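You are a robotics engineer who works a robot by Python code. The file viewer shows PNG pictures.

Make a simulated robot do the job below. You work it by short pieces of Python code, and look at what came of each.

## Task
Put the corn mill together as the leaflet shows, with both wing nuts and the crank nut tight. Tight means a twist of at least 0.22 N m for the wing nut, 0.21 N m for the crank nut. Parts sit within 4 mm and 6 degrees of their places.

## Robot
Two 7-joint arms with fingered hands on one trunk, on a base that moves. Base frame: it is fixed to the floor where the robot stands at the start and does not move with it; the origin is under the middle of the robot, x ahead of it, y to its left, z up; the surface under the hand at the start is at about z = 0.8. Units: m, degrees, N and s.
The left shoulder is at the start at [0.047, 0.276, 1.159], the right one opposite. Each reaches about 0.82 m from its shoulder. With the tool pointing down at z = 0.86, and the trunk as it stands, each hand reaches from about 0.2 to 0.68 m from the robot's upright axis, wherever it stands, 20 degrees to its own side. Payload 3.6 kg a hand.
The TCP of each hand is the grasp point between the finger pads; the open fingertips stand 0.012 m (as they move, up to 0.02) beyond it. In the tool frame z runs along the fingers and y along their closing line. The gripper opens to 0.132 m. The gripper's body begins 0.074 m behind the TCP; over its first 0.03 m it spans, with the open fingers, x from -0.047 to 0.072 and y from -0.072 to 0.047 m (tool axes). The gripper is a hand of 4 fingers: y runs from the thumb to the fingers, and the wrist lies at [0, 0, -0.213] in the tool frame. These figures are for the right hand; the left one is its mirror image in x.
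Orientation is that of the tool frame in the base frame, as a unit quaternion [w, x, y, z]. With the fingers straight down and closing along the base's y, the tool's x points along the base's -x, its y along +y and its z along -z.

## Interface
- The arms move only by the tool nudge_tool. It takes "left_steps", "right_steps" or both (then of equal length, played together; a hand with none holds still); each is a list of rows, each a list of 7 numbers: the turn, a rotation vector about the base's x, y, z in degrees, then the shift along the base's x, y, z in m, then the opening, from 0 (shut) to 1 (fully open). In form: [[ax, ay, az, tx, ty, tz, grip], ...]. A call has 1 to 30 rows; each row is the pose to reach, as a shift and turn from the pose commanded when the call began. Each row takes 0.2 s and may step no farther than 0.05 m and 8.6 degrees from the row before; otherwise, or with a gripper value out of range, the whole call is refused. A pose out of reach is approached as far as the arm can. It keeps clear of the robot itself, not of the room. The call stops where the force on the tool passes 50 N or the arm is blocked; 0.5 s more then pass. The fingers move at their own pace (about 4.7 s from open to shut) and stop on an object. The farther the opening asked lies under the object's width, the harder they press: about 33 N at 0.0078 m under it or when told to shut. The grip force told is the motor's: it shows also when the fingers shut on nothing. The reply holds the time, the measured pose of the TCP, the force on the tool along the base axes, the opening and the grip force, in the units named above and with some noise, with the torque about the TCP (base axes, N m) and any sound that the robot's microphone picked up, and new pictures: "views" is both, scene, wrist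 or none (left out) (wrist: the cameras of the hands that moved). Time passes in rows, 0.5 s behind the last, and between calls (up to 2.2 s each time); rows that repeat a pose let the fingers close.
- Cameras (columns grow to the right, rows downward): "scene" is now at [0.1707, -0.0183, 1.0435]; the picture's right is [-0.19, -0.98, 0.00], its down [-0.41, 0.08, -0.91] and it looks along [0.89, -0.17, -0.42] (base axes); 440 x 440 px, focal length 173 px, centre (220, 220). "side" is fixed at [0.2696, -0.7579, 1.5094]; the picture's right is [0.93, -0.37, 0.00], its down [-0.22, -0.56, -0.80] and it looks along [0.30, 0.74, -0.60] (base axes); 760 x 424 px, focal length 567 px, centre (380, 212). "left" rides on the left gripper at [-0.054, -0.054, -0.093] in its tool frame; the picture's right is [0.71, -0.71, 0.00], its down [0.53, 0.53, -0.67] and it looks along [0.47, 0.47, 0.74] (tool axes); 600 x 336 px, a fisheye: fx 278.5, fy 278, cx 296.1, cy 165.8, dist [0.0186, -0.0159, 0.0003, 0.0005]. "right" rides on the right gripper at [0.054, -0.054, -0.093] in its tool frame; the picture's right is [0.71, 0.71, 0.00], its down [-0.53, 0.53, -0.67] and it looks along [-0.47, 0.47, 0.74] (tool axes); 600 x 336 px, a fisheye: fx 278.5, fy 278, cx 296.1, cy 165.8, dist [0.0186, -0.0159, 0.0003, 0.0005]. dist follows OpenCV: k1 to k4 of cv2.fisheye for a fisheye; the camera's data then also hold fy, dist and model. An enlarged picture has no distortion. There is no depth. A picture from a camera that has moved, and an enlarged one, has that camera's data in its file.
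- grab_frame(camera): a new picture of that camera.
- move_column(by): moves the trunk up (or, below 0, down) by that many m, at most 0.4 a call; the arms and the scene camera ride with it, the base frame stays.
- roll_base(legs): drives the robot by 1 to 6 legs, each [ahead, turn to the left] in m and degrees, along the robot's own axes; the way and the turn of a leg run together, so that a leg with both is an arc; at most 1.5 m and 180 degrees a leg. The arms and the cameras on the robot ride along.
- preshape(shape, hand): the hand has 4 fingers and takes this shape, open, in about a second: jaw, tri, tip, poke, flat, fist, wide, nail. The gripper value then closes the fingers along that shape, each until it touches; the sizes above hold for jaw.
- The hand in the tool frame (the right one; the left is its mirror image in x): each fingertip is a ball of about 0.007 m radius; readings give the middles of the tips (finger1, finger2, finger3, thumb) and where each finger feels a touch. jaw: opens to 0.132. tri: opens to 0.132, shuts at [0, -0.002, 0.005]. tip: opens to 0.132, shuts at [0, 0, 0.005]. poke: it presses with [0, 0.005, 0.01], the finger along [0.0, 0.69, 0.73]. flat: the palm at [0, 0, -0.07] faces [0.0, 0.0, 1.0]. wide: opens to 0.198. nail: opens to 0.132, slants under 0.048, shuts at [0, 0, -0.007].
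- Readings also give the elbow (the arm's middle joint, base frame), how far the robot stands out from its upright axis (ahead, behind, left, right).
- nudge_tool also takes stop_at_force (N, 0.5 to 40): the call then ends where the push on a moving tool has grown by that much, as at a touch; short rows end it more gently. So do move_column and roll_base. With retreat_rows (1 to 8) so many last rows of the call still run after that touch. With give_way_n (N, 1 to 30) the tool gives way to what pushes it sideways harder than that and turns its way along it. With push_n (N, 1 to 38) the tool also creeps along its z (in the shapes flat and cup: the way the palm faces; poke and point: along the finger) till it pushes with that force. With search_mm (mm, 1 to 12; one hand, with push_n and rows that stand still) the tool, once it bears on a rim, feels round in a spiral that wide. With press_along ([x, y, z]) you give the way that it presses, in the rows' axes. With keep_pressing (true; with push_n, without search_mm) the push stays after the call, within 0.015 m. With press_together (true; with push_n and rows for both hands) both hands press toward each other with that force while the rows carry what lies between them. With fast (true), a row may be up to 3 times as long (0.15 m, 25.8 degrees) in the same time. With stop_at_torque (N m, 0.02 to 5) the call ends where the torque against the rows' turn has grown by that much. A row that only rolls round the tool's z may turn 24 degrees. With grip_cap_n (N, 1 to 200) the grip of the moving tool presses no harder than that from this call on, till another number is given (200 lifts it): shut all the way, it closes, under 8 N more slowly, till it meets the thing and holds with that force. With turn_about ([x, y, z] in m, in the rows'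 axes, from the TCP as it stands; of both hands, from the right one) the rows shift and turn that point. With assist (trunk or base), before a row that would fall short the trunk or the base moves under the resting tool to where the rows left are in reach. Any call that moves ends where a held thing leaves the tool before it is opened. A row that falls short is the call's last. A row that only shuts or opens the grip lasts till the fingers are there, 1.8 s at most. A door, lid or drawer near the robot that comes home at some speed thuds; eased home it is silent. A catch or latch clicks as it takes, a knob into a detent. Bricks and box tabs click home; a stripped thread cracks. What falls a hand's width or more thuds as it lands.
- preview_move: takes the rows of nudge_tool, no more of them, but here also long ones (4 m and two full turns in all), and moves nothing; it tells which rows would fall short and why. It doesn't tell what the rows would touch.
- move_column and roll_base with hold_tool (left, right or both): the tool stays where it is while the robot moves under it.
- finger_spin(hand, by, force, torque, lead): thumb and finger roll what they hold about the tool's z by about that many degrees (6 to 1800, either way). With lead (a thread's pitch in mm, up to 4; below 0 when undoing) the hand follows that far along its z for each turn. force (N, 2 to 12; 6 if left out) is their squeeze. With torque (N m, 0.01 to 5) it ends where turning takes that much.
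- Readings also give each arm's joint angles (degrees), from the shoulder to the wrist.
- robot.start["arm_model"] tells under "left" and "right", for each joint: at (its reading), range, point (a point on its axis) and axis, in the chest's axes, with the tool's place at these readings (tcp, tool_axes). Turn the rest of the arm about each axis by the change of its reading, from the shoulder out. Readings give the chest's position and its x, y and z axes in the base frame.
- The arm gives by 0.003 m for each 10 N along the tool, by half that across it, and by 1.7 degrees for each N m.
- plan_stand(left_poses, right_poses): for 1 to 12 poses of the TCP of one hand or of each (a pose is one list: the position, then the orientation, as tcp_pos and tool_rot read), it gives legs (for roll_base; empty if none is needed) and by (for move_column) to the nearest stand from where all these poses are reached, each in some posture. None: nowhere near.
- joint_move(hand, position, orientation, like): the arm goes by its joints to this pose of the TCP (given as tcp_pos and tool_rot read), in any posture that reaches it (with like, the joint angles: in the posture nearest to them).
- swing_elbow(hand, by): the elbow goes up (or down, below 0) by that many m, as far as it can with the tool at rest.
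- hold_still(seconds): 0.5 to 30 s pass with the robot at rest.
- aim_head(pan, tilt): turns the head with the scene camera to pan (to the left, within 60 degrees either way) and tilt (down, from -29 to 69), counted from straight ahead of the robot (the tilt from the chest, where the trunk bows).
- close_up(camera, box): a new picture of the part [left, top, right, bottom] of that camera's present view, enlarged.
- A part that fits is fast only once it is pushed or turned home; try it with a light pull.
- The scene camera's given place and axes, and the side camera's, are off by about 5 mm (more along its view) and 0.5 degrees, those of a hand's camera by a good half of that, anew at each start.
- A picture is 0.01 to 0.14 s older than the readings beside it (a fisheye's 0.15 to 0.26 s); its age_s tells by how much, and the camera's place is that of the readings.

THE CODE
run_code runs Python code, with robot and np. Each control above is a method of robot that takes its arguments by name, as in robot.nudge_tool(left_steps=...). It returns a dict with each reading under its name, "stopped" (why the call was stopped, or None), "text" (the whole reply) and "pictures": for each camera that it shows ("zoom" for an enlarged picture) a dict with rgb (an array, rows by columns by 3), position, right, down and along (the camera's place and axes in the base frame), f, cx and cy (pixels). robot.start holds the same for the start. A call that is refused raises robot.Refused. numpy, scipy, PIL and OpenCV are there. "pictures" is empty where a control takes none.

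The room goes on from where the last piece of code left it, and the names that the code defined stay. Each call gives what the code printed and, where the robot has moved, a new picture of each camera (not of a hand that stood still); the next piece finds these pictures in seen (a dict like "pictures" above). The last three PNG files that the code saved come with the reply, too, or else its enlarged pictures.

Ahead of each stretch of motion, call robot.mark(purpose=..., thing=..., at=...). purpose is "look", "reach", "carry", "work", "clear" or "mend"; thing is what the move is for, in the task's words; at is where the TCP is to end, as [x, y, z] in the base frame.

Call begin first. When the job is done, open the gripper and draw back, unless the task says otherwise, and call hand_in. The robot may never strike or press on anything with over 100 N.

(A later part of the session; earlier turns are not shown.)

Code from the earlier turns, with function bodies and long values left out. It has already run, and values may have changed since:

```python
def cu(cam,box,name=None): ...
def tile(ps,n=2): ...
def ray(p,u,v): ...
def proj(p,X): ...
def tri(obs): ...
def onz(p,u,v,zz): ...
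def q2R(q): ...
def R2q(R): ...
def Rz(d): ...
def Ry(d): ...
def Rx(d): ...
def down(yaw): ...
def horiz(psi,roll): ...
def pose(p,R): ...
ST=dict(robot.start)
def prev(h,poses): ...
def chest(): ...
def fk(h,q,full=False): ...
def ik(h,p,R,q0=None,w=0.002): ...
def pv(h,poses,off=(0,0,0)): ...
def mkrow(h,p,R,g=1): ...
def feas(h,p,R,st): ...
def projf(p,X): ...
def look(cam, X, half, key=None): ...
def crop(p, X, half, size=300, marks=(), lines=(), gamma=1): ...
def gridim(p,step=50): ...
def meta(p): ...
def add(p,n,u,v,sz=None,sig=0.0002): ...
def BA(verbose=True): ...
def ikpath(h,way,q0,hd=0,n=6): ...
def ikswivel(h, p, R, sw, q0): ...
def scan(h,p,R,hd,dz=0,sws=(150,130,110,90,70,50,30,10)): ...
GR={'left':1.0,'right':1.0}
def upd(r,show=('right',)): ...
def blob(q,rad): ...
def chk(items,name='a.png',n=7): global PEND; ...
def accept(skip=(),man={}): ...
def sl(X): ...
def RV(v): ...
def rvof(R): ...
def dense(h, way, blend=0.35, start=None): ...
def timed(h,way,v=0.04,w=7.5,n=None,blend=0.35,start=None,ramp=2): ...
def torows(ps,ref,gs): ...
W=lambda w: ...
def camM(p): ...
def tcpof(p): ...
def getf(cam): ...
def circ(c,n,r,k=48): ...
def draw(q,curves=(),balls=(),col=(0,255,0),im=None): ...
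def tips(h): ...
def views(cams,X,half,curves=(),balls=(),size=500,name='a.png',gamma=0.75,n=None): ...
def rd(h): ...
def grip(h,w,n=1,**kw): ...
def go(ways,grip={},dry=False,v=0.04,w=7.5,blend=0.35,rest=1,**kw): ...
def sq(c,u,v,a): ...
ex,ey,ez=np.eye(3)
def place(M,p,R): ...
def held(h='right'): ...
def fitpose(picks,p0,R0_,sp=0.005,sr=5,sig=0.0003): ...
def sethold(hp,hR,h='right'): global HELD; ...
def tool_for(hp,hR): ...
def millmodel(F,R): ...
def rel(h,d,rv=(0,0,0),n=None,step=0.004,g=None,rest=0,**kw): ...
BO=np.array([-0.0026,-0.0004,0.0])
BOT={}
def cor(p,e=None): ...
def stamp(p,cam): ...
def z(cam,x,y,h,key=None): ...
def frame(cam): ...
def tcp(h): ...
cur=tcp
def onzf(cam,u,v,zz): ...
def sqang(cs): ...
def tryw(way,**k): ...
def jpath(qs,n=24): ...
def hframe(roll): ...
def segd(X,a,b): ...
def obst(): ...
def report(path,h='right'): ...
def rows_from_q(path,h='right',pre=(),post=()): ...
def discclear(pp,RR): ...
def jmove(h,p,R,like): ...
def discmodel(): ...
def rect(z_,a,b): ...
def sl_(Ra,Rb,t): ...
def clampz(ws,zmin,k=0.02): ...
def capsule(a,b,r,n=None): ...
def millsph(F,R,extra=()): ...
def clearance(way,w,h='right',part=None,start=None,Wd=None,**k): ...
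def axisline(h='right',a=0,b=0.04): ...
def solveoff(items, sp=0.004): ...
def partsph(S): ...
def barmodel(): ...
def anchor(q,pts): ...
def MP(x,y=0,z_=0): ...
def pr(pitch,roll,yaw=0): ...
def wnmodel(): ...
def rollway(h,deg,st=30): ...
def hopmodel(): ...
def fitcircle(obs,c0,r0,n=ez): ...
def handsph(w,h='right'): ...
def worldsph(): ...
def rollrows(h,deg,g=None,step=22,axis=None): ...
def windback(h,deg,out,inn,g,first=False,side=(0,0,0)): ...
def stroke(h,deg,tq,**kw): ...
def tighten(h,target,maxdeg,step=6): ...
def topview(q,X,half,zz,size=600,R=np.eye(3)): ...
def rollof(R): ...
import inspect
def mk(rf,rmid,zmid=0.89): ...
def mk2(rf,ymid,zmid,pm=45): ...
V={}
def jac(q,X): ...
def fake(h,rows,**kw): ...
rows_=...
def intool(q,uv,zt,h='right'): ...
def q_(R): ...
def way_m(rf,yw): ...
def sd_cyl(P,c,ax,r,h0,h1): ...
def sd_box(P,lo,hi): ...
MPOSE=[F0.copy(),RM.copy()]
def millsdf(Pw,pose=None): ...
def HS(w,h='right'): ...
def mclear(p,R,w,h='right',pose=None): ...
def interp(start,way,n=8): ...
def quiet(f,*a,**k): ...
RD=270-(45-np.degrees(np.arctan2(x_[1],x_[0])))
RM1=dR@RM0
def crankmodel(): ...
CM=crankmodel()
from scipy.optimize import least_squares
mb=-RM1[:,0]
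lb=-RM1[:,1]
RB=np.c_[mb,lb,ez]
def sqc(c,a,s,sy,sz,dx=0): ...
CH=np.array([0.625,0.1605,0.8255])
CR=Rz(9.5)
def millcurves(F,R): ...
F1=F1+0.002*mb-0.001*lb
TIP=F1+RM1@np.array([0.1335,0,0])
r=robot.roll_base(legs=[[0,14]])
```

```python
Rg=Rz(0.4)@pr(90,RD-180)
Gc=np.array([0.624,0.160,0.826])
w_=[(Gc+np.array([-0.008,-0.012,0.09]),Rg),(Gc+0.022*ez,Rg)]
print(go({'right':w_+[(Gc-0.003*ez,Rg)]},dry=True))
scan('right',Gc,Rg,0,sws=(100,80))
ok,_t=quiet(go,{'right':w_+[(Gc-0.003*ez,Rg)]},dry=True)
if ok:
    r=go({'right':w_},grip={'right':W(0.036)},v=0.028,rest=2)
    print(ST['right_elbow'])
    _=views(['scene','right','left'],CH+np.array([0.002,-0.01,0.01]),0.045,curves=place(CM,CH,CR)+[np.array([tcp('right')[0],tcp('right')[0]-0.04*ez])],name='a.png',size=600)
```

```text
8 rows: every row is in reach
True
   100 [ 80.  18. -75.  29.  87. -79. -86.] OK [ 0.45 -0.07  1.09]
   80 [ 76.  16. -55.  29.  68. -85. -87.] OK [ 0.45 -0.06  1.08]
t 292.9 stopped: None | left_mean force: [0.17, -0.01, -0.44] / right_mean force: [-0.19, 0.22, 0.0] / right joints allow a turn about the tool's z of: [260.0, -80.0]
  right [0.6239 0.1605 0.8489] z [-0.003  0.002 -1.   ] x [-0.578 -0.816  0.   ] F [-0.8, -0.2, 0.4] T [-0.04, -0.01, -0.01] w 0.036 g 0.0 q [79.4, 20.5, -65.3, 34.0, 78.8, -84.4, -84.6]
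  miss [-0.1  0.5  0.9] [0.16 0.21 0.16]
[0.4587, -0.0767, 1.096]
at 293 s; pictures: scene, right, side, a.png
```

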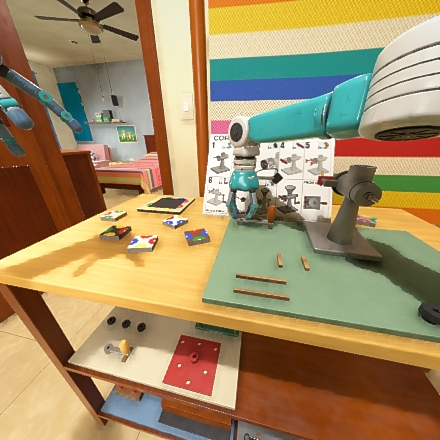

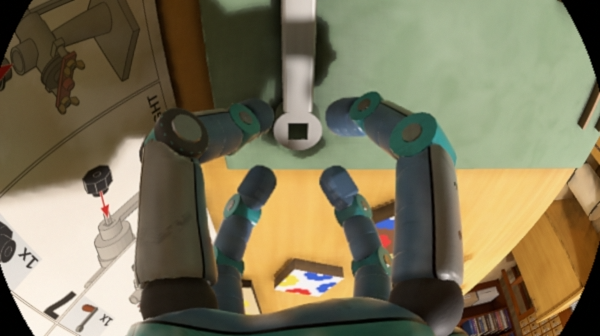

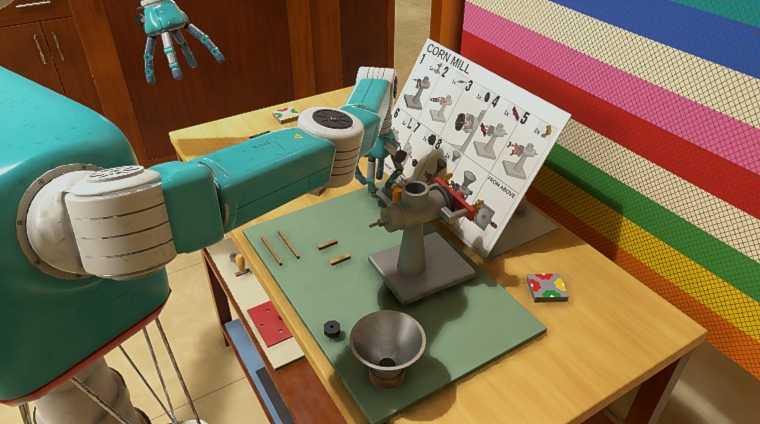

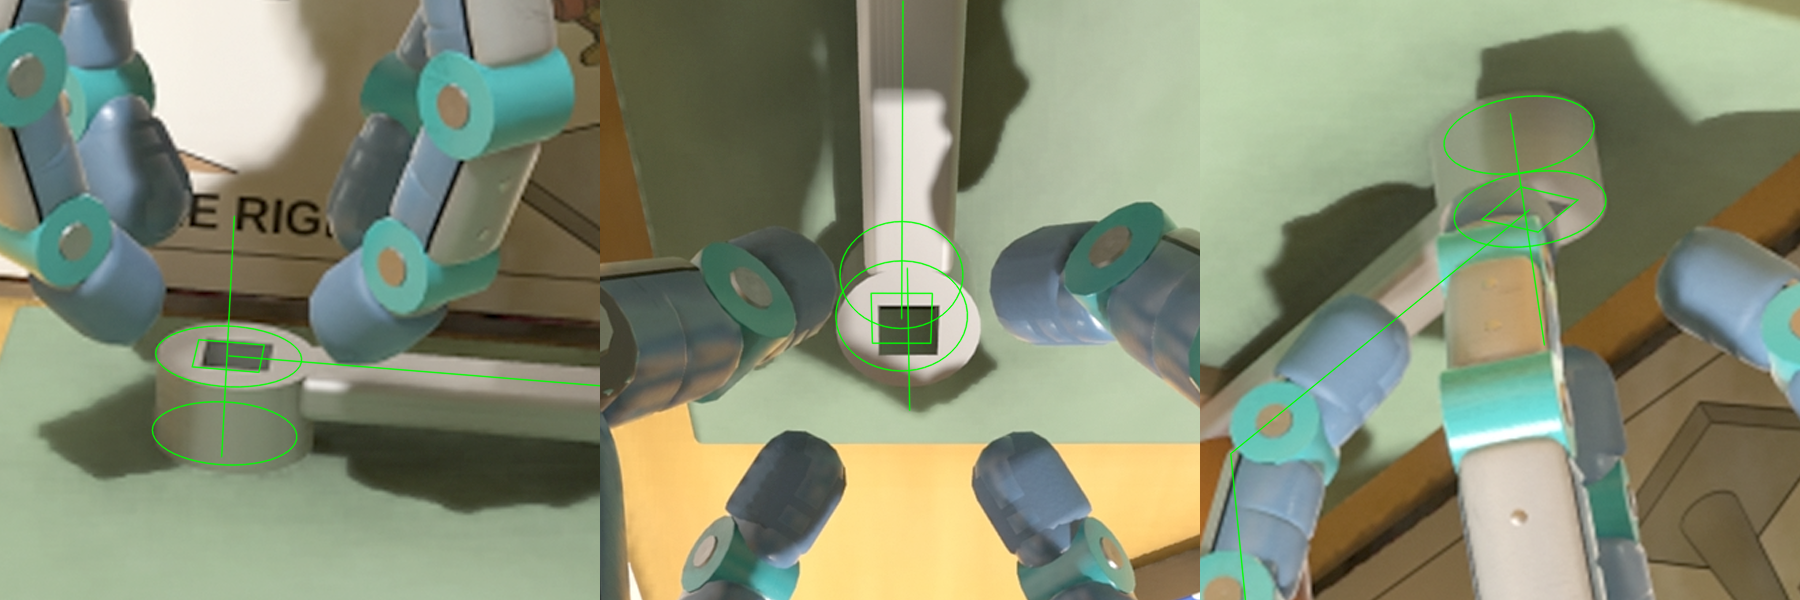

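```python
X,res=tri([(V['scene'],237,356),(V['right'],309,331)]);p,R=tcp('right');print(X,res,X-p)
d=X-p; dxy=np.r_[d[:2],0]*0.8; g=GR['right']
rows=[[0,0,0,*(dxy-ez*dz),g] for dz in (0.005,0.010,0.015,0.018,0.020,0.0215,0.023,0.0245,0.026)]
r=rows_('right',rows,stop_at_force=2.5)
_=views(['scene','right','left'],CH+np.array([0.002,-0.005,0.005]),0.04,curves=[np.array([tcp('right')[0]+0.02*ez,tcp('right')[0]-0.012*ez])],name='a.png',size=600)
```

```text
[0.6243 0.164  0.8238] [2.2, 2.2] [ 0.0004  0.0036 -0.0251]
t 295.5 stopped: stopped in row 9 (right hand): the force on the tool changed by as much as was asked; the commanded pose now lies on the row's line, as far along as the tool got | right joints allow a turn about the tool's z of: [270.0, -80.0] / stopped in row 9 (right hand): the force on the tool changed by as much as was asked; the commanded pose now lies on the row's line, as far along as the tool got
  right [0.6247 0.165  0.8241] z [-0.006  0.001 -1.   ] x [-0.579 -0.815  0.002] F [0.0, 0.7, -0.7] T [0.01, 0.02, 0.02] w 0.036 g 0.1 q [79.4, 14.9, -65.1, 23.0, 78.1, -81.4, -90.0]
  tips [[0.0248, 0.0005, 0.0048], [0.0001, 0.0255, 0.0048], [-0.025, 0.0, 0.0041], [0.0004, -0.0243, 0.0054]]
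at 295 s; pictures: scene, right, side, a.png
```

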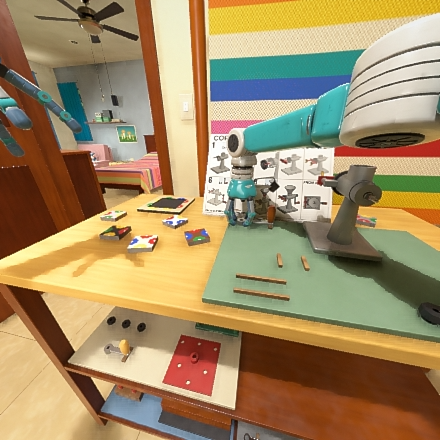

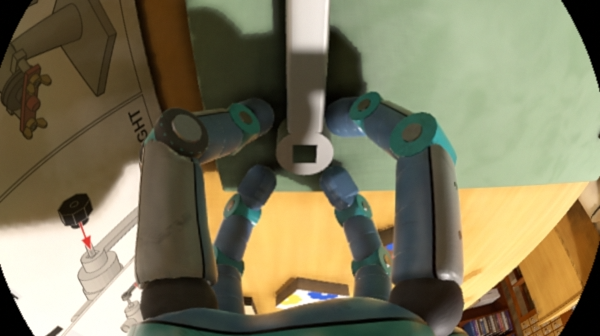

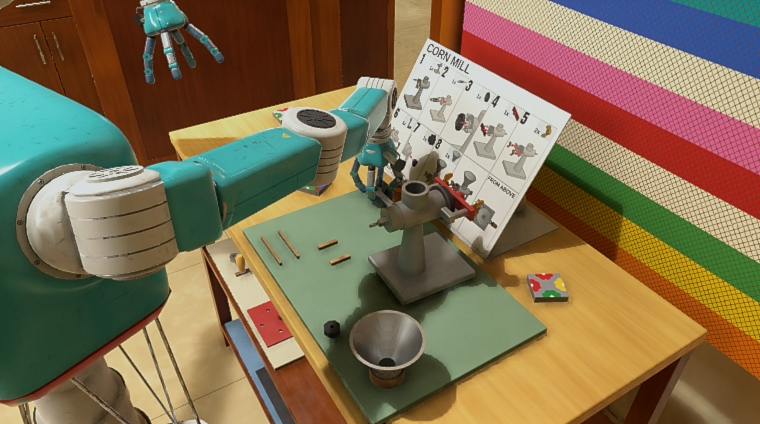

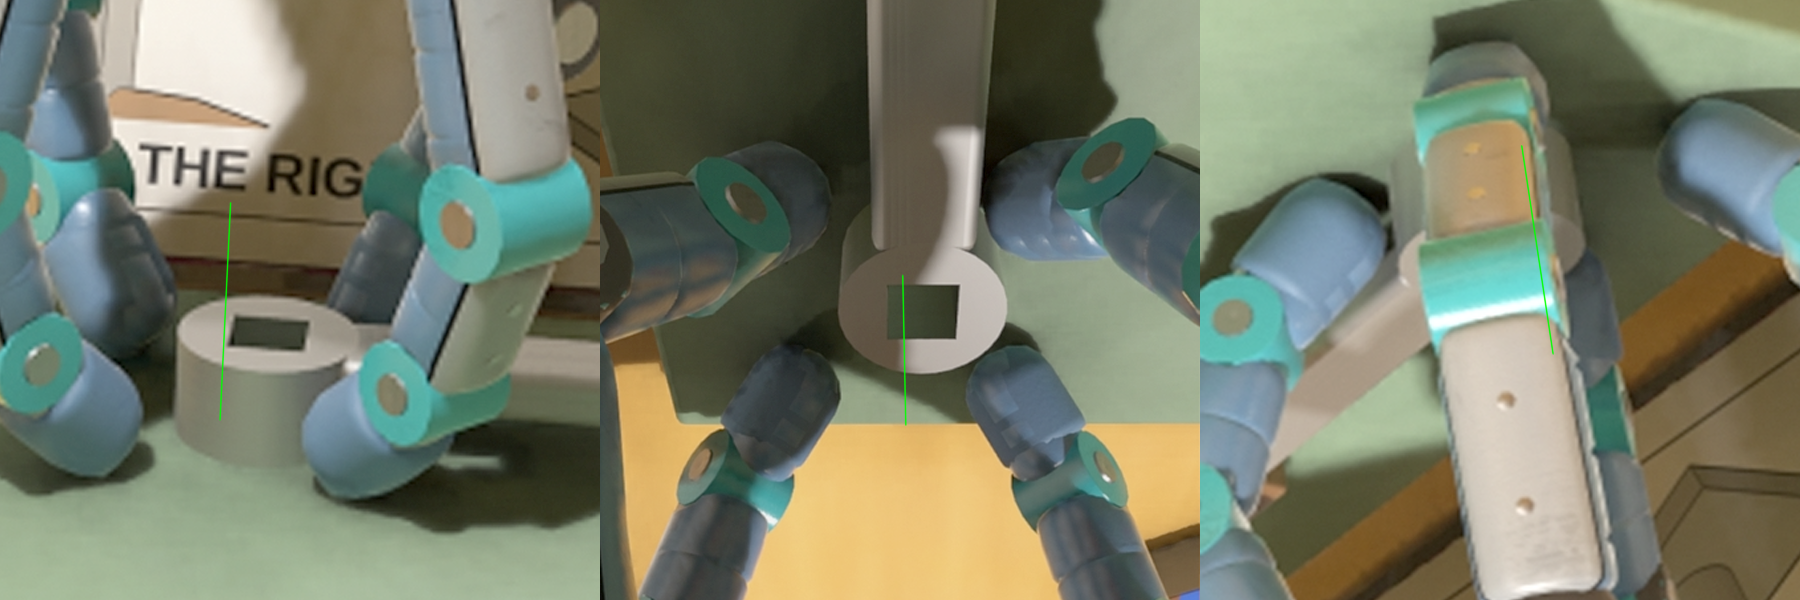

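```python
x_=intool(V['right'],(323-4,311),-0.0015);p,R=tcp('right');d=R@np.r_[x_[:2],0];d[2]=0;print(x_,d)
rows=[[0,0,0,*(d*0.6+0.0003*ez),W(0.036)],[0,0,0,*(d+0.0003*ez),W(0.033)],[0,0,0,*d,W(0.030)],[0,0,0,*d,W(0.027)],[0,0,0,*d,W(0.024)],[0,0,0,*(d-0.0003*ez),W(0.019)],[0,0,0,*(d-0.0003*ez),W(0.014)],[0,0,0,*(d-0.0003*ez),W(0.014)]]
r=rows_('right',rows)
_=views(['scene','right','left'],CH+np.array([0.002,-0.005,0.005]),0.04,curves=[np.array([tcp('right')[0]+0.02*ez,tcp('right')[0]-0.012*ez])],name='a.png',size=600)
```

```text
[ 0.0012 -0.0003 -0.0015] [-0.0004 -0.0012  0.    ]
t 297.4 stopped: None | left_mean force: [-0.23, -0.01, 0.27] / right_mean force: [-0.24, 0.13, 0.11] / right_touch: [[0.0128, -0.0011, 0.001], [0.0013, 0.0091, 0.0013], [-0.0114, -0.0014, 0.0008], [0.0016, -0.015, 0.0028]] / right joints allow a turn about the tool's z of: [260.0, -80.0]
  right [0.6248 0.1635 0.8252] z [-0.003  0.002 -1.   ] x [-0.579 -0.816  0.   ] F [1.2, -0.5, 0.5] T [-0.05, -0.02, 0.02] w 0.0306 g 29.3 q [78.9, 15.9, -65.2, 25.3, 77.9, -81.6, -88.9]
  tips [[0.0164, 0.0004, 0.0022], [-0.0001, 0.0143, 0.0005], [-0.0143, 0.0, 0.0005], [0.0005, -0.0166, 0.0035]]
at 297 s; pictures: scene, right, side, a.png
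```

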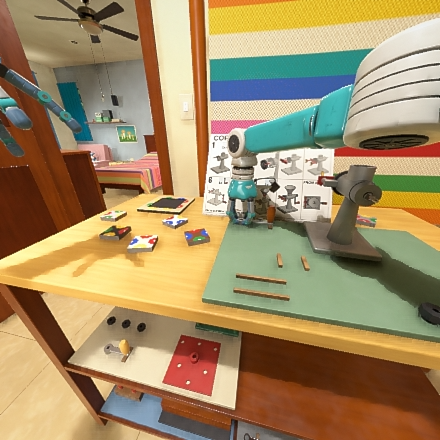

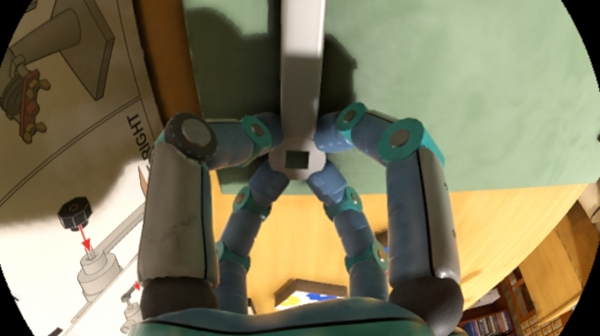

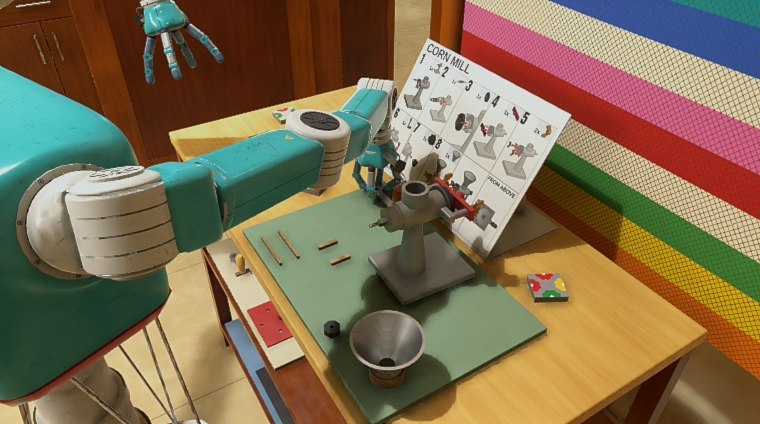

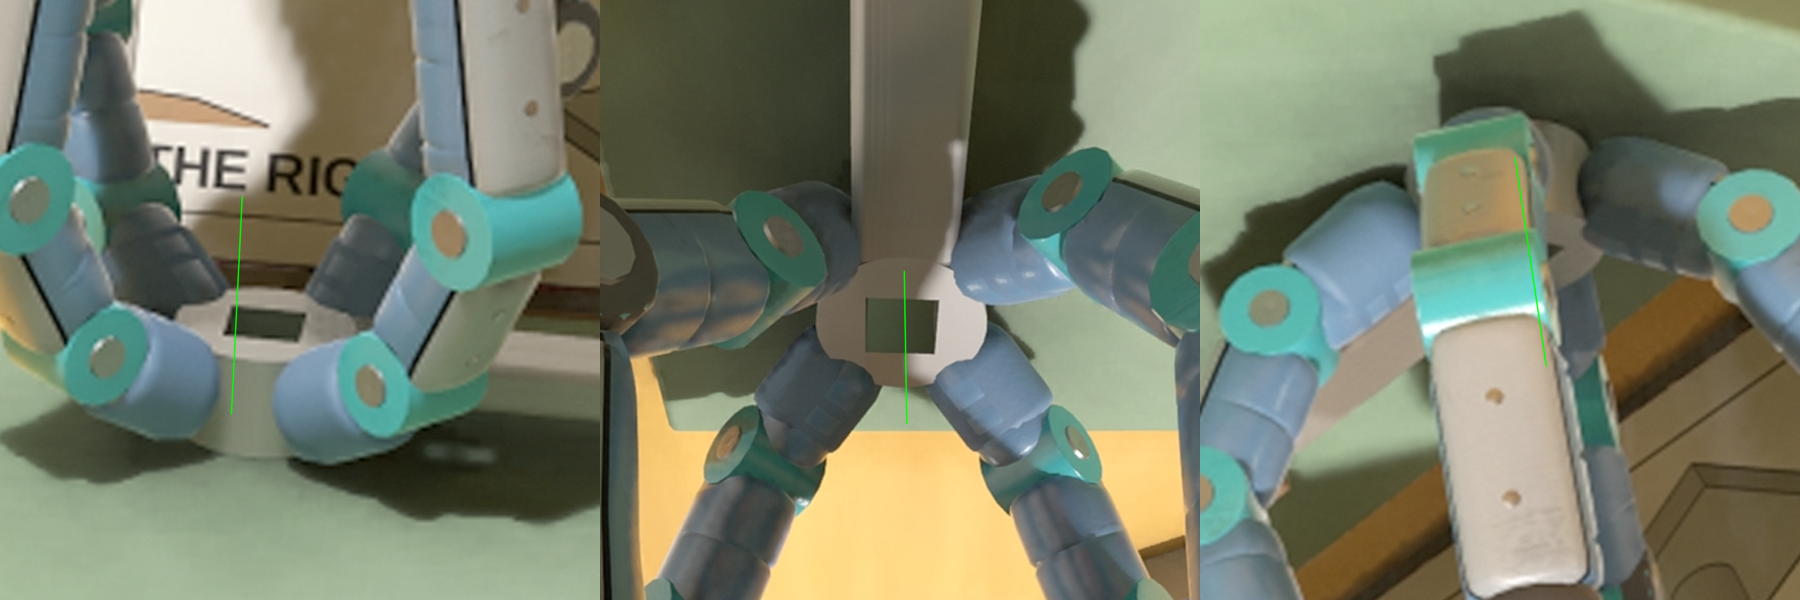

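```python
p,R=tcp('right')
cs=[intool(V['right'],uv,-0.003) for uv in ((265,297),(339,300),(335,354),(267,352))]
cs=np.array(cs);print(np.round(cs,4),np.round(np.linalg.norm(np.diff(np.r_[cs,cs[:1]],axis=0),axis=1),4))
c0=cs.mean(0); a1=intool(V['right'],(315.5,0),-0.003)
ad_=(a1-c0)/np.linalg.norm(a1-c0);print(c0,np.degrees(np.arctan2(ad_[1],ad_[0])))
hz=np.array([0,0,-1.]);hy=-ad_;hx=np.cross(hy,hz)
CIN=[c0,np.c_[hx,hy,hz]]   # crank in tool
def crank_target(gap,a=10):
    y=RB@Rx(a)@ez; z_=-mb; return TIP-(gap+0.014)*mb,np.c_[np.cross(y,z_),y,z_]
def toolfor(hp,hR,IN):
    R=hR@IN[1].T; return hp-R@IN[0],R
def base_T(b0,b1):
    dR=Rz(b1[2]-b0[2]); o0=np.r_[b0[:2],0]; o1=np.r_[b1[:2],0]
    return lambda p,R:(o1+dR@(p-o0),dR@R)
B18=(0.0033,-0.0177,18.4);B32=tuple(ST['robot x, y, heading'])
PS,RS=toolfor(*crank_target(0.022),CIN);print(PS,rollof(RS))
PP,RP=base_T(B18,B32)(PS,RS);print(PP)
CRS=np.array([[0,-t,-0.003,0.007] for t in np.linspace(0,0.085,9)]+[[0,-0.085,t,0.012] for t in (0.01,0.025,0.04)]+[[0,0,-0.007,0.0135]])
def pclear(p,R,IN,S):
    Pw=p+(IN[0]+S[:,:3]@IN[1].T)@R.T
    return (millsdf(Pw)-S[:,3]).min(),(Pw[:,2]-S[:,3]).min()
pc,Rc=cur('right')
w_=[(pc+np.array([-0.002,0,0.03]),Rc),(np.array([0.585,0.135,0.91]),sl_(Rc,RP,0.15)),(np.array([0.51,0.07,0.95]),sl_(Rc,RP,0.6)),(PP,RP)]
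print(go({'right':w_},dry=True,v=0.03,w=6))
I=interp((pc,Rc),w_,5)
print([int(1000*mclear(a,b,0.024)) for a,b in I]);print([tuple(np.round(pclear(a,b,CIN,CRS),3).tolist()) for a,b in I])
print([int(1000*min(mclear(*base_T(B32,np.array(B32)+t*(np.array(B18)-B32))(PP,RP),0.024),pclear(*base_T(B32,np.array(B32)+t*(np.array(B18)-B32))(PP,RP),CIN,CRS)[0])) for t in np.linspace(0,1.2,7)])
scan('right',PP,RP,0,sws=(130,110,90,70,50))
```

```text
[[-0.0021 -0.008  -0.003 ]
 [ 0.0048 -0.0004 -0.003 ]
 [-0.0026  0.0067 -0.003 ]
 [-0.0094 -0.0007 -0.003 ]] [0.0103 0.0102 0.01   0.0104]
[-0.0023 -0.0006 -0.003 ] -43.31614930562033
[ 0.4785 -0.1009  0.9521] 175.05621979619357
[0.4868 0.0086 0.9521]
23 rows: every row is in reach
True
[79, 78, 78, 78, 78, 74, 73, 67, 64, 66, 63, 52, 58, 70, 79, 74, 71, 70, 67, 62]
[(0.083, 0.814), (0.084, 0.82), (0.086, 0.826), (0.088, 0.832), (0.09, 0.838), (0.089, 0.849), (0.088, 0.86), (0.083, 0.87), (0.078, 0.877), (0.075, 0.884), (0.08, 0.881), (0.079, 0.878), (0.075, 0.876), (0.076, 0.874), (0.082, 0.874), (0.08, 0.869), (0.078, 0.864), (0.078, 0.86), (0.077, 0.858), (0.076, 0.857)]
[62, 48, 34, 22, 14, 14, 27]
   130 [  45.   50.  -86.  137.  -44. -108.   58.] OK [ 0.46 -0.3   0.99]
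   110 [ 27.  46. -66. 137. -51. -94.  45.] OK [ 0.4  -0.34  0.93]
   90 [ 11.  36. -51. 136. -55. -79.  34.] OK [ 0.33 -0.35  0.88]
   70 [ -1.  24. -39. 136. -57. -64.  23.] OK [ 0.25 -0.34  0.85]
   50 [-10.   9. -29. 135. -55. -48.  10.] OK [ 0.16 -0.3   0.83]
at 297 s; pictures: scene, side
```

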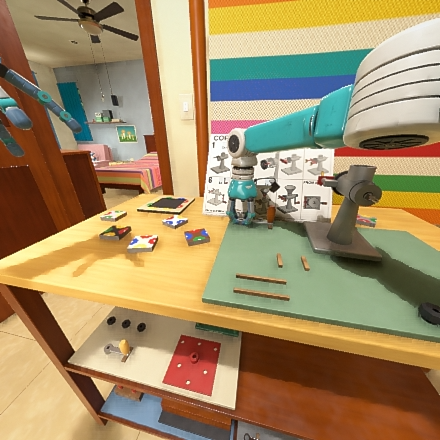

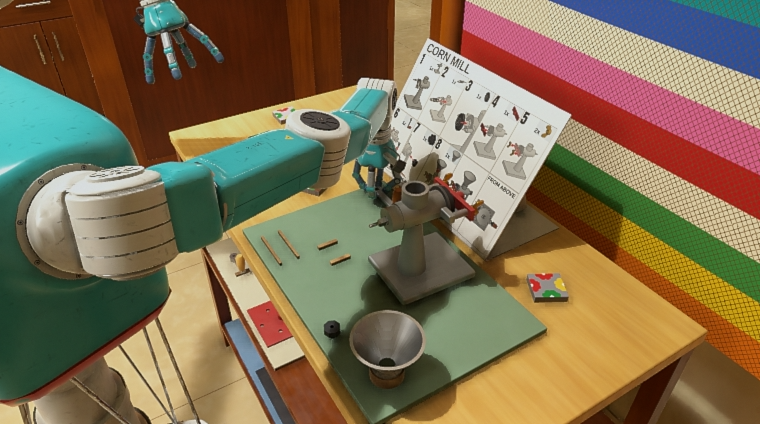

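```python
PM,RMid=np.array([0.47,0.125,0.935]),sl_(Rc,RP,0.35)
w1_=[(pc+np.array([-0.002,0,0.03]),Rc),(np.array([0.58,0.15,0.90]),sl_(Rc,RP,0.1)),(PM,RMid)]
print(go({'right':w1_},dry=True,v=0.03,w=6))
I=interp((pc,Rc),w1_,5)
I+=[base_T(B32,np.array(B32)+t*(np.array(B18)-B32))(PM,RMid) for t in np.linspace(0,1,6)]
PS,RS=toolfor(*crank_target(0.008),CIN)
w2_=[(PS-0.018*mb+0.02*lb,sl_(I[-1][1],RS,0.85)),(PS,RS)]
I+=interp(I[-1],w2_,5)
print([int(1000*mclear(a,b,0.024)) for a,b in I]);print([tuple(np.round(pclear(a,b,CIN,CRS),3).tolist()) for a,b in I])
scan('right',PM,RMid,0,sws=(130,110,90,70,50))
```

```text
10 rows: every row is in reach
True
[79, 78, 78, 78, 78, 77, 79, 78, 78, 80, 90, 90, 92, 104, 119, 119, 106, 95, 79, 60, 44, 36, 35, 35, 25, 22, 19, 15, 13, 11, 11]
[(0.083, 0.814), (0.084, 0.82), (0.086, 0.826), (0.088, 0.832), (0.09, 0.838), (0.091, 0.847), (0.093, 0.856), (0.093, 0.865), (0.091, 0.874), (0.09, 0.881), (0.099, 0.881), (0.101, 0.882), (0.103, 0.883), (0.111, 0.884), (0.124, 0.885), (0.124, 0.885), (0.11, 0.885), (0.099, 0.885), (0.087, 0.885), (0.075, 0.885), (0.067, 0.885), (0.071, 0.876), (0.057, 0.869), (0.046, 0.864), (0.031, 0.86), (0.023, 0.859), (0.018, 0.858), (0.013, 0.858), (0.009, 0.858), (0.005, 0.857), (0.001, 0.857)]
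   130 [ 104.   53. -106.  123.   55.  -51.   20.] OK [ 0.49 -0.2   1.25]
   110 [ 85.  54. -84. 123.  54. -66.   9.] OK [ 0.51 -0.23  1.18]
   90 [ 67.  50. -63. 123.  50. -79.  -3.] OK [ 0.5  -0.24  1.09]
   70 [ 53.  40. -45. 122.  44. -92. -15.] OK [ 0.48 -0.23  1.01]
   50 [  43.   27.  -32.  122.   34. -103.  -29.] OK [ 0.43 -0.21  0.95]
at 297 s; pictures: scene, side
```

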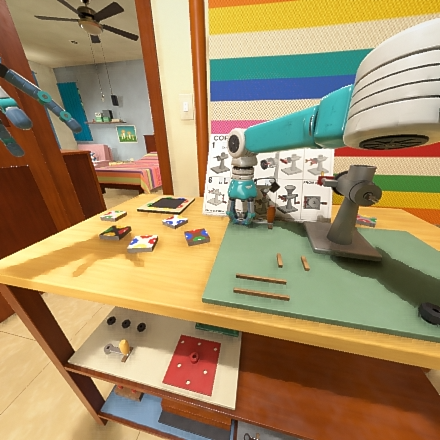

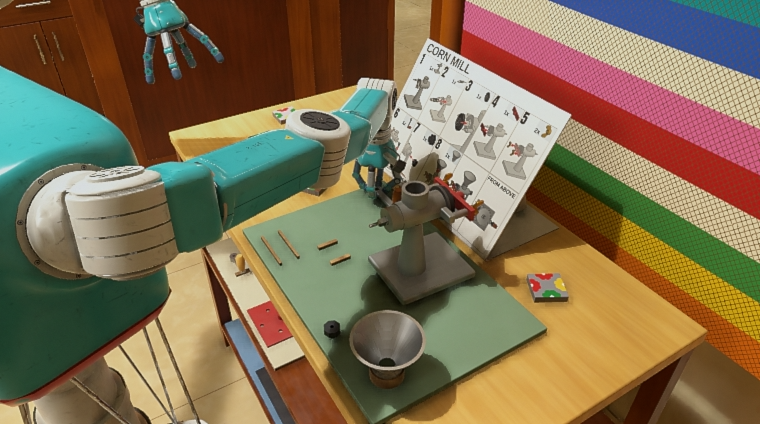

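```python
robot.mark(purpose='carry',thing='crank',at=toolfor(*crank_target(-0.029),CIN)[0].tolist())
r=go({'right':w1_},v=0.022,w=6,rest=1)
print(ST['right_elbow'])
def inhand(IN,h='right'):
    p,R=tcp(h); return p+R@IN[0],R@IN[1]
hp,hR=inhand(CIN)
_=views(['scene','right','left'],hp+hR@np.array([0,-0.035,0.01]),0.075,curves=place(CM,hp,hR),name='a.png',size=600)
```

```text
t 300.5 stopped: None | right_touch: [[0.0126, -0.001, 0.0019], [0.0017, 0.0097, 0.0005], [-0.01, -0.0008, 0.0021], [0.0017, -0.0135, 0.0017]] / right joints allow a turn about the tool's z of: [230.0, -240.0]
  right [0.4694 0.1234 0.9361] z [ 0.331  0.446 -0.831] x [-0.767 -0.385 -0.513] F [0.3, 0.2, -1.6] T [0.06, 0.0, 0.02] w 0.0313 g 32.8 q [63.8, 48.3, -58.2, 123.0, 49.7, -82.8, -5.1]
  miss [-0.6 -1.6  1.1] [-0.01 -0.01 -0.2 ]
[0.4964, -0.2421, 1.0764]
at 300 s; pictures: scene, right, side, a.png
```

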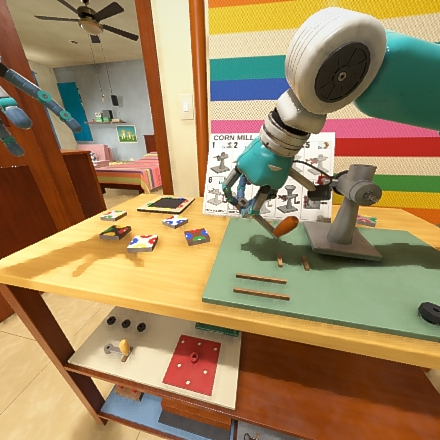

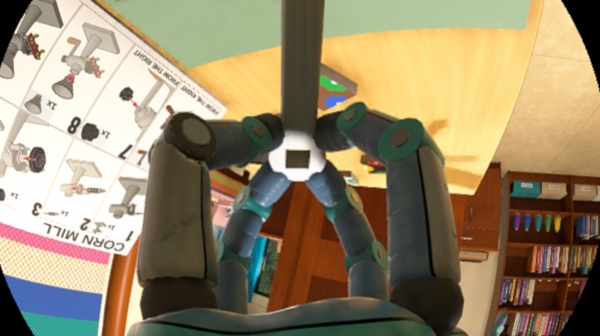

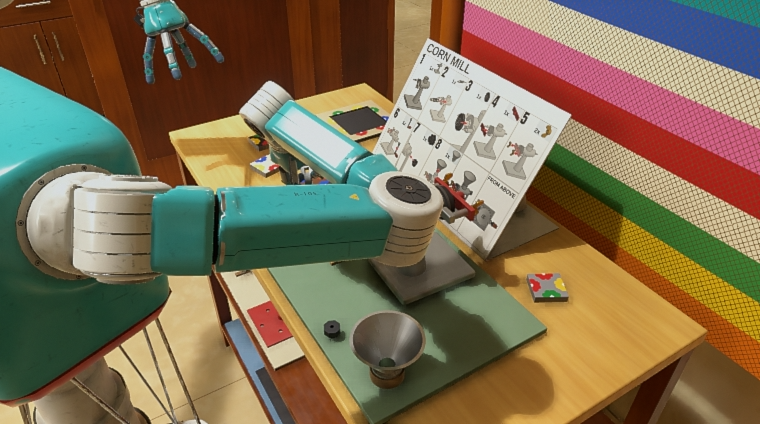

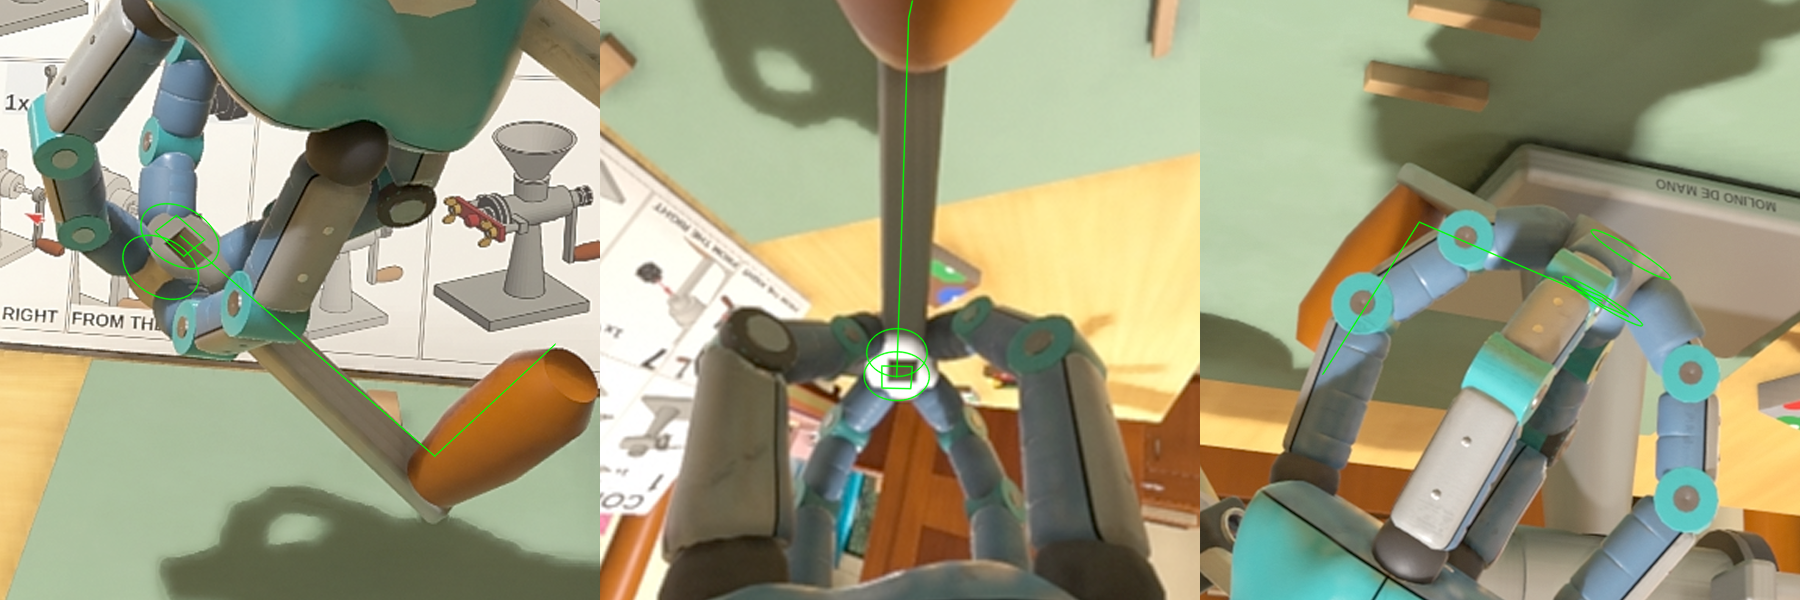

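```python
def intool(q,uv,zt,h='right'):
    q=cor(q);p,R=tcp(h)
    d=np.array(q['along'])+np.array(q['right'])*(uv[0]-q['cx'])/q['f']+np.array(q['down'])*(uv[1]-q['cy'])/q['f']
    o=R.T@(np.array(q['position'])-p); d=R.T@d
    return o+d*(zt-o[2])/d[2]
p,R=tcp('right');print(np.round(intool(V['right'],np.ravel(proj(V['right'],p)),0),4))
def fitin(picks,IN,sp=0.003,sr=6,offs=0.0012):
    p,R=tcp('right');cams=sorted({c for c,_,_ in picks if c!='right'})
    def f(x):
        c=IN[0]+x[:3]*1e-3;Rr=RV(x[3:6])@IN[1];o=[]
        for cam,uv,X in picks:
            Xw=p+R@(c+Rr@np.array(X))
            if cam!='right':Xw=Xw+x[6+3*cams.index(cam):9+3*cams.index(cam)]*1e-3
            q=V[cam];sc=np.dot(Xw-np.array(q['position']),q['along'])/q['f']
            o+=list((np.ravel(proj(q,Xw))-uv)*sc/0.0003)
        return np.r_[o,x[:3]*1e-3/sp,x[3:6]/sr,x[6:]*1e-3/offs]
    s=least_squares(f,np.zeros(6+3*len(cams)));print(np.round(s.x,2),np.round(s.fun[:2*len(picks)],1))
    return [IN[0]+s.x[:3]*1e-3,RV(s.x[3:6])@IN[1]]
CIN2=fitin([('right',(301,371),(0,0,0)),('scene',(184,246),(0,0,0)),('scene',(570,375),(0,-0.0845,0.049)),('right',(313,70),(0,-0.073,0))][:3],CIN)
print(CIN2)
r=robot.roll_base(legs=[[0,-14]]); upd(r,('right',))
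print(ST['robot x, y, heading'],ST['chest position'],ST['right_elbow'])
hp,hR=inhand(CIN2)
_=views(['scene','right','left'],hp+hR@np.array([0,-0.035,0.01]),0.075,curves=place(CM,hp,hR),name='a.png',size=600)
_=views(['scene','side','left'],TIP+0.04*mb,0.06,curves=millcurves(F1,RM1),name='b.png',size=600)
```

```text
[ 0.0027 -0.001   0.    ]
[-0.02  0.53  1.2  -5.7  -2.66 -4.   -1.93 -0.47 -4.31] [ 0.5 -0.8  0.4 -0.9 -0.3 -0.1]
[array([-0.0024, -0.0001, -0.0018]), array([[-0.7359, -0.6757,  0.0429],
       [-0.6761,  0.7299, -0.1008],
       [ 0.0368, -0.1032, -0.994 ]])]
t 302.3 stopped: None | right_touch: [[0.0132, -0.001, 0.0025], [0.0009, 0.0104, 0.0011], [-0.0111, -0.0007, 0.0021], [0.0012, -0.0147, 0.0019]]
  right [0.4902 0.0168 0.9355] z [ 0.429  0.354 -0.831] x [-0.838 -0.189 -0.513] F [-0.4, -0.1, -0.3] T [0.06, 0.0, 0.03] w 0.031 g 33.2 q [63.8, 48.4, -58.2, 123.0, 49.7, -82.7, -5.2]
[0.0065, -0.0174, 18.8] [0.0119, -0.0134, 1.1367] [0.4301, -0.341, 1.0751]
at 302 s; pictures: scene, right, left, side, a.png, b.png
```

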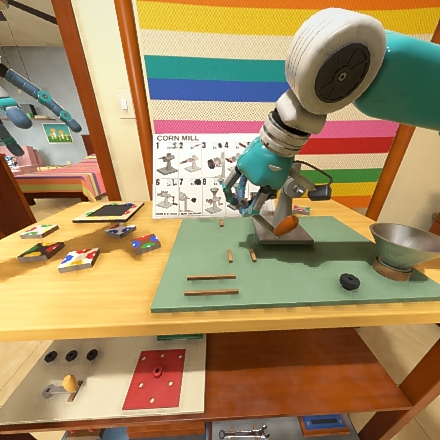

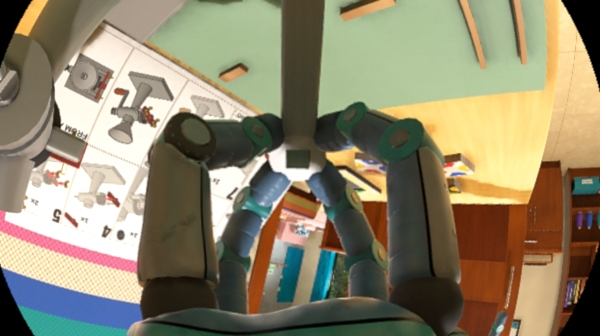

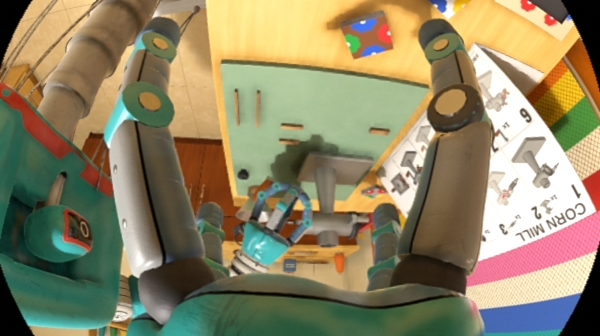

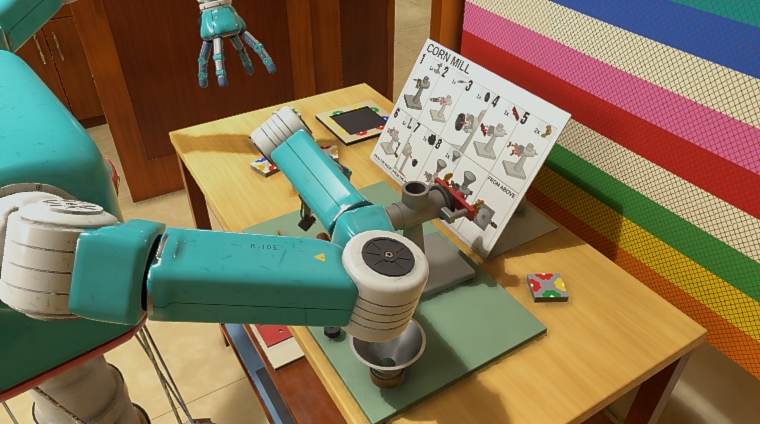

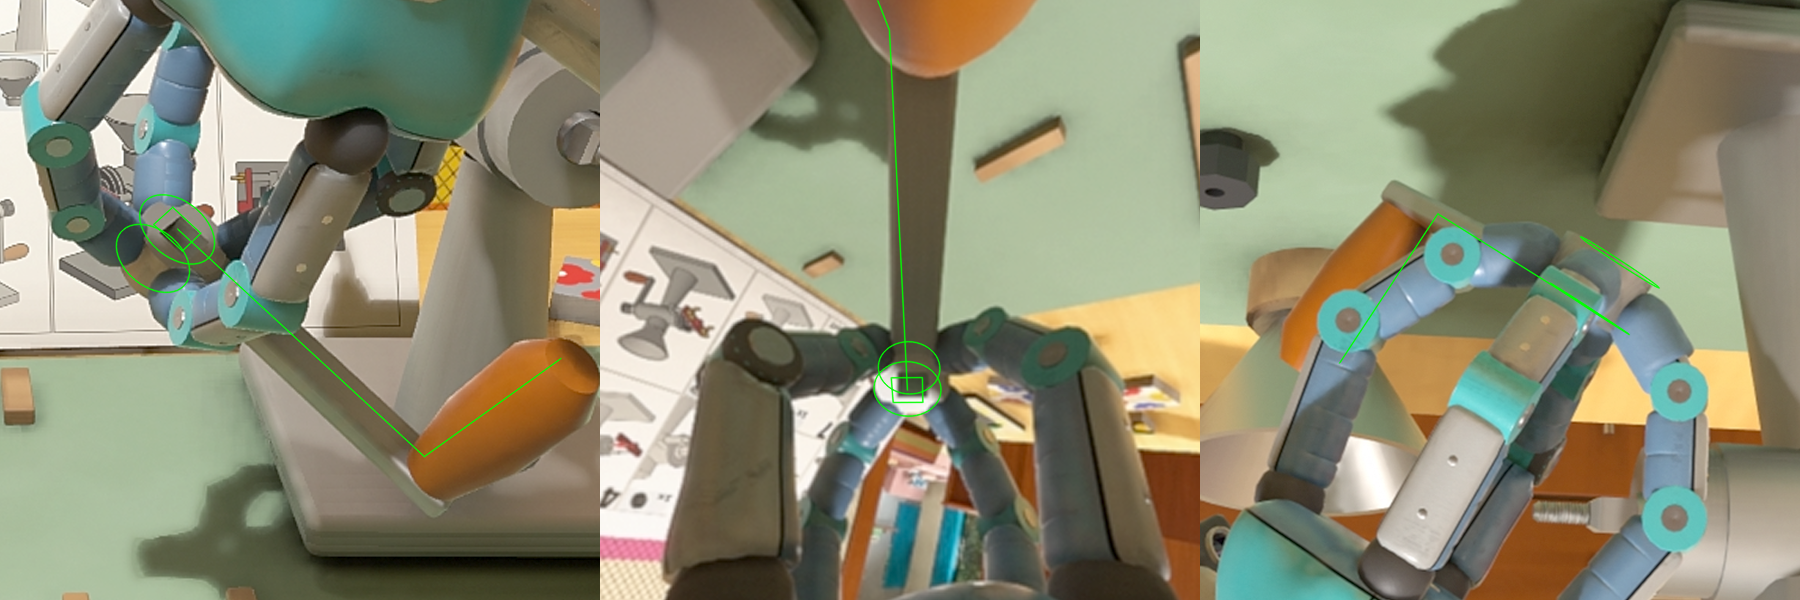

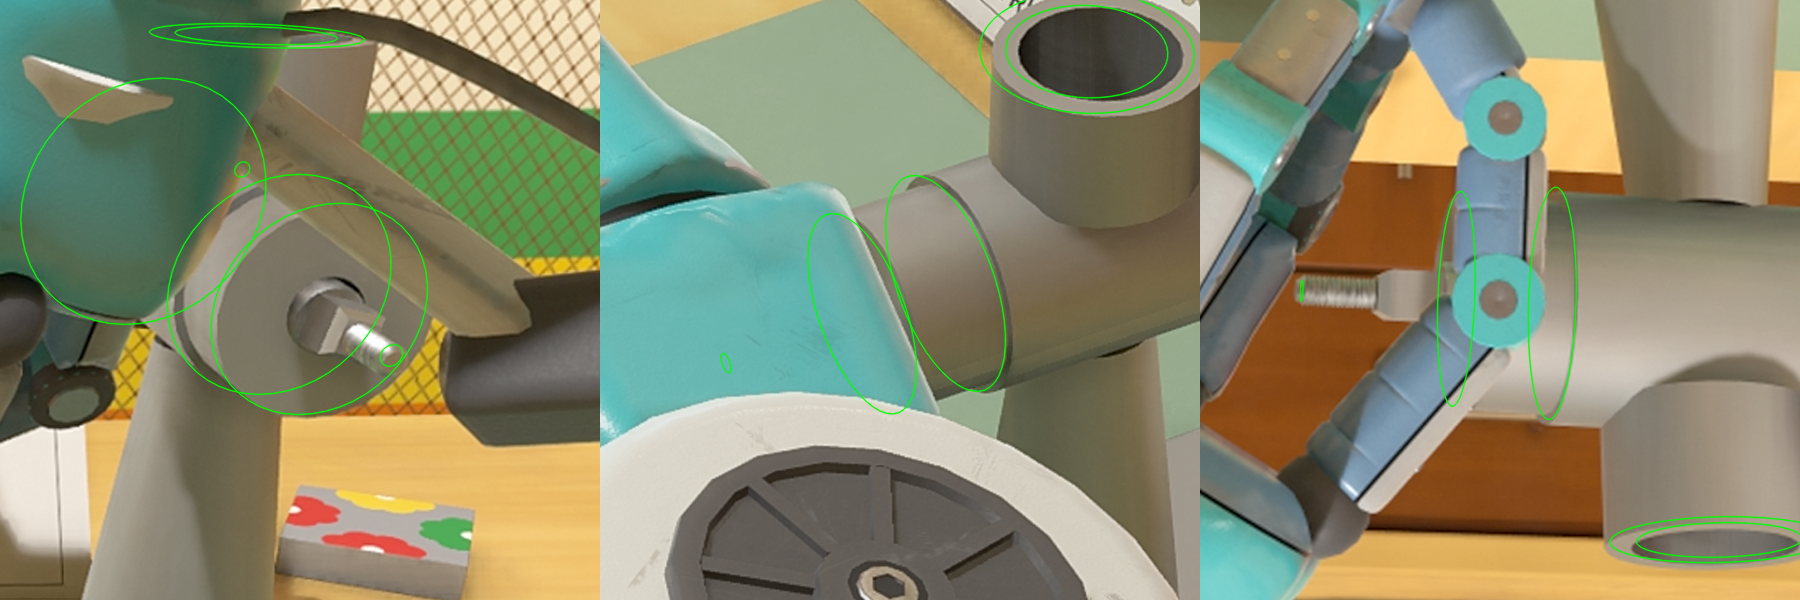

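```python
def intool(q,uv,zt,h='right'):
    p,R=tcp(h)
    d=np.array(q['along'])+np.array(q['right'])*(uv[0]-q['cx'])/q['f']+np.array(q['down'])*(uv[1]-q['cy'])/q['f']
    o=R.T@(np.array(q['position'])-p); d=R.T@d
    return o+d*(zt-o[2])/d[2]
def fitin(picks,IN,sp=0.003,sr=6,offs=0.0012):
    p,R=tcp('right');cams=sorted({c for c,_,_ in picks if c!='right'})
    def f(x):
        c=IN[0]+x[:3]*1e-3;Rr=RV(x[3:6])@IN[1];o=[]
        for cam,uv,X in picks:
            Xw=p+R@(c+Rr@np.array(X))
            if cam!='right':Xw=Xw+x[6+3*cams.index(cam):9+3*cams.index(cam)]*1e-3
            q=V[cam];sc=np.dot(Xw-np.array(q['position']),q['along'])/q['f'];pj=np.ravel(proj(q,Xw))
            o+=[0 if uv[k] is None else (pj[k]-uv[k])*sc/0.0006 for k in (0,1)]
        return np.r_[o,x[:3]*1e-3/sp,x[3:6]/sr,x[6:]*1e-3/offs]
    s=least_squares(f,np.zeros(6+3*len(cams)));print(np.round(s.x,2),np.round(s.fun[:2*len(picks)],1))
    return [IN[0]+s.x[:3]*1e-3,RV(s.x[3:6])@IN[1]]
Xc=hp+hR@np.array([0,-0.035,0.01])
_=views(['scene','right','left'],Xc,0.075,name='a.png',size=600)
p,R=tcp('right');print(np.round(intool(V['right'],np.ravel(proj(V['right'],p)),0),4))
CIN3=fitin([('right',(311,386),(0,0,0)),('right',(324,None),(0,-0.074,0)),('scene',(178,233),(0,0,0)),('scene',(569,366),(0,-0.085,0.049)),('scene',(431,476),(0,-0.085,0)),('left',(207,215),(0,-0.085,0)),('left',(103,370),(0,-0.085,0.049))],CIN)
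print(CIN3)
hp,hR=inhand(CIN3)
_=views(['scene','right','left'],Xc,0.075,curves=place(CM,hp,hR),name='a.png',size=600)
```

```text
[-0. -0.  0.]
[-0.06  1.56  1.69 -3.23 -1.71 -0.05  0.16 -0.09  0.47 -2.08  0.83 -3.15] [ 0.7 -0.9  0.3  0.   1.2 -0.4 -0.3  0.2 -0.4 -1.4 -0.5  0.   0.4 -0.2]
[array([-0.0024,  0.0009, -0.0013]), array([[-0.687 , -0.7261,  0.0298],
       [-0.7264,  0.685 , -0.0564],
       [ 0.0205, -0.0604, -0.998 ]])]
at 302 s; pictures: a.png
```

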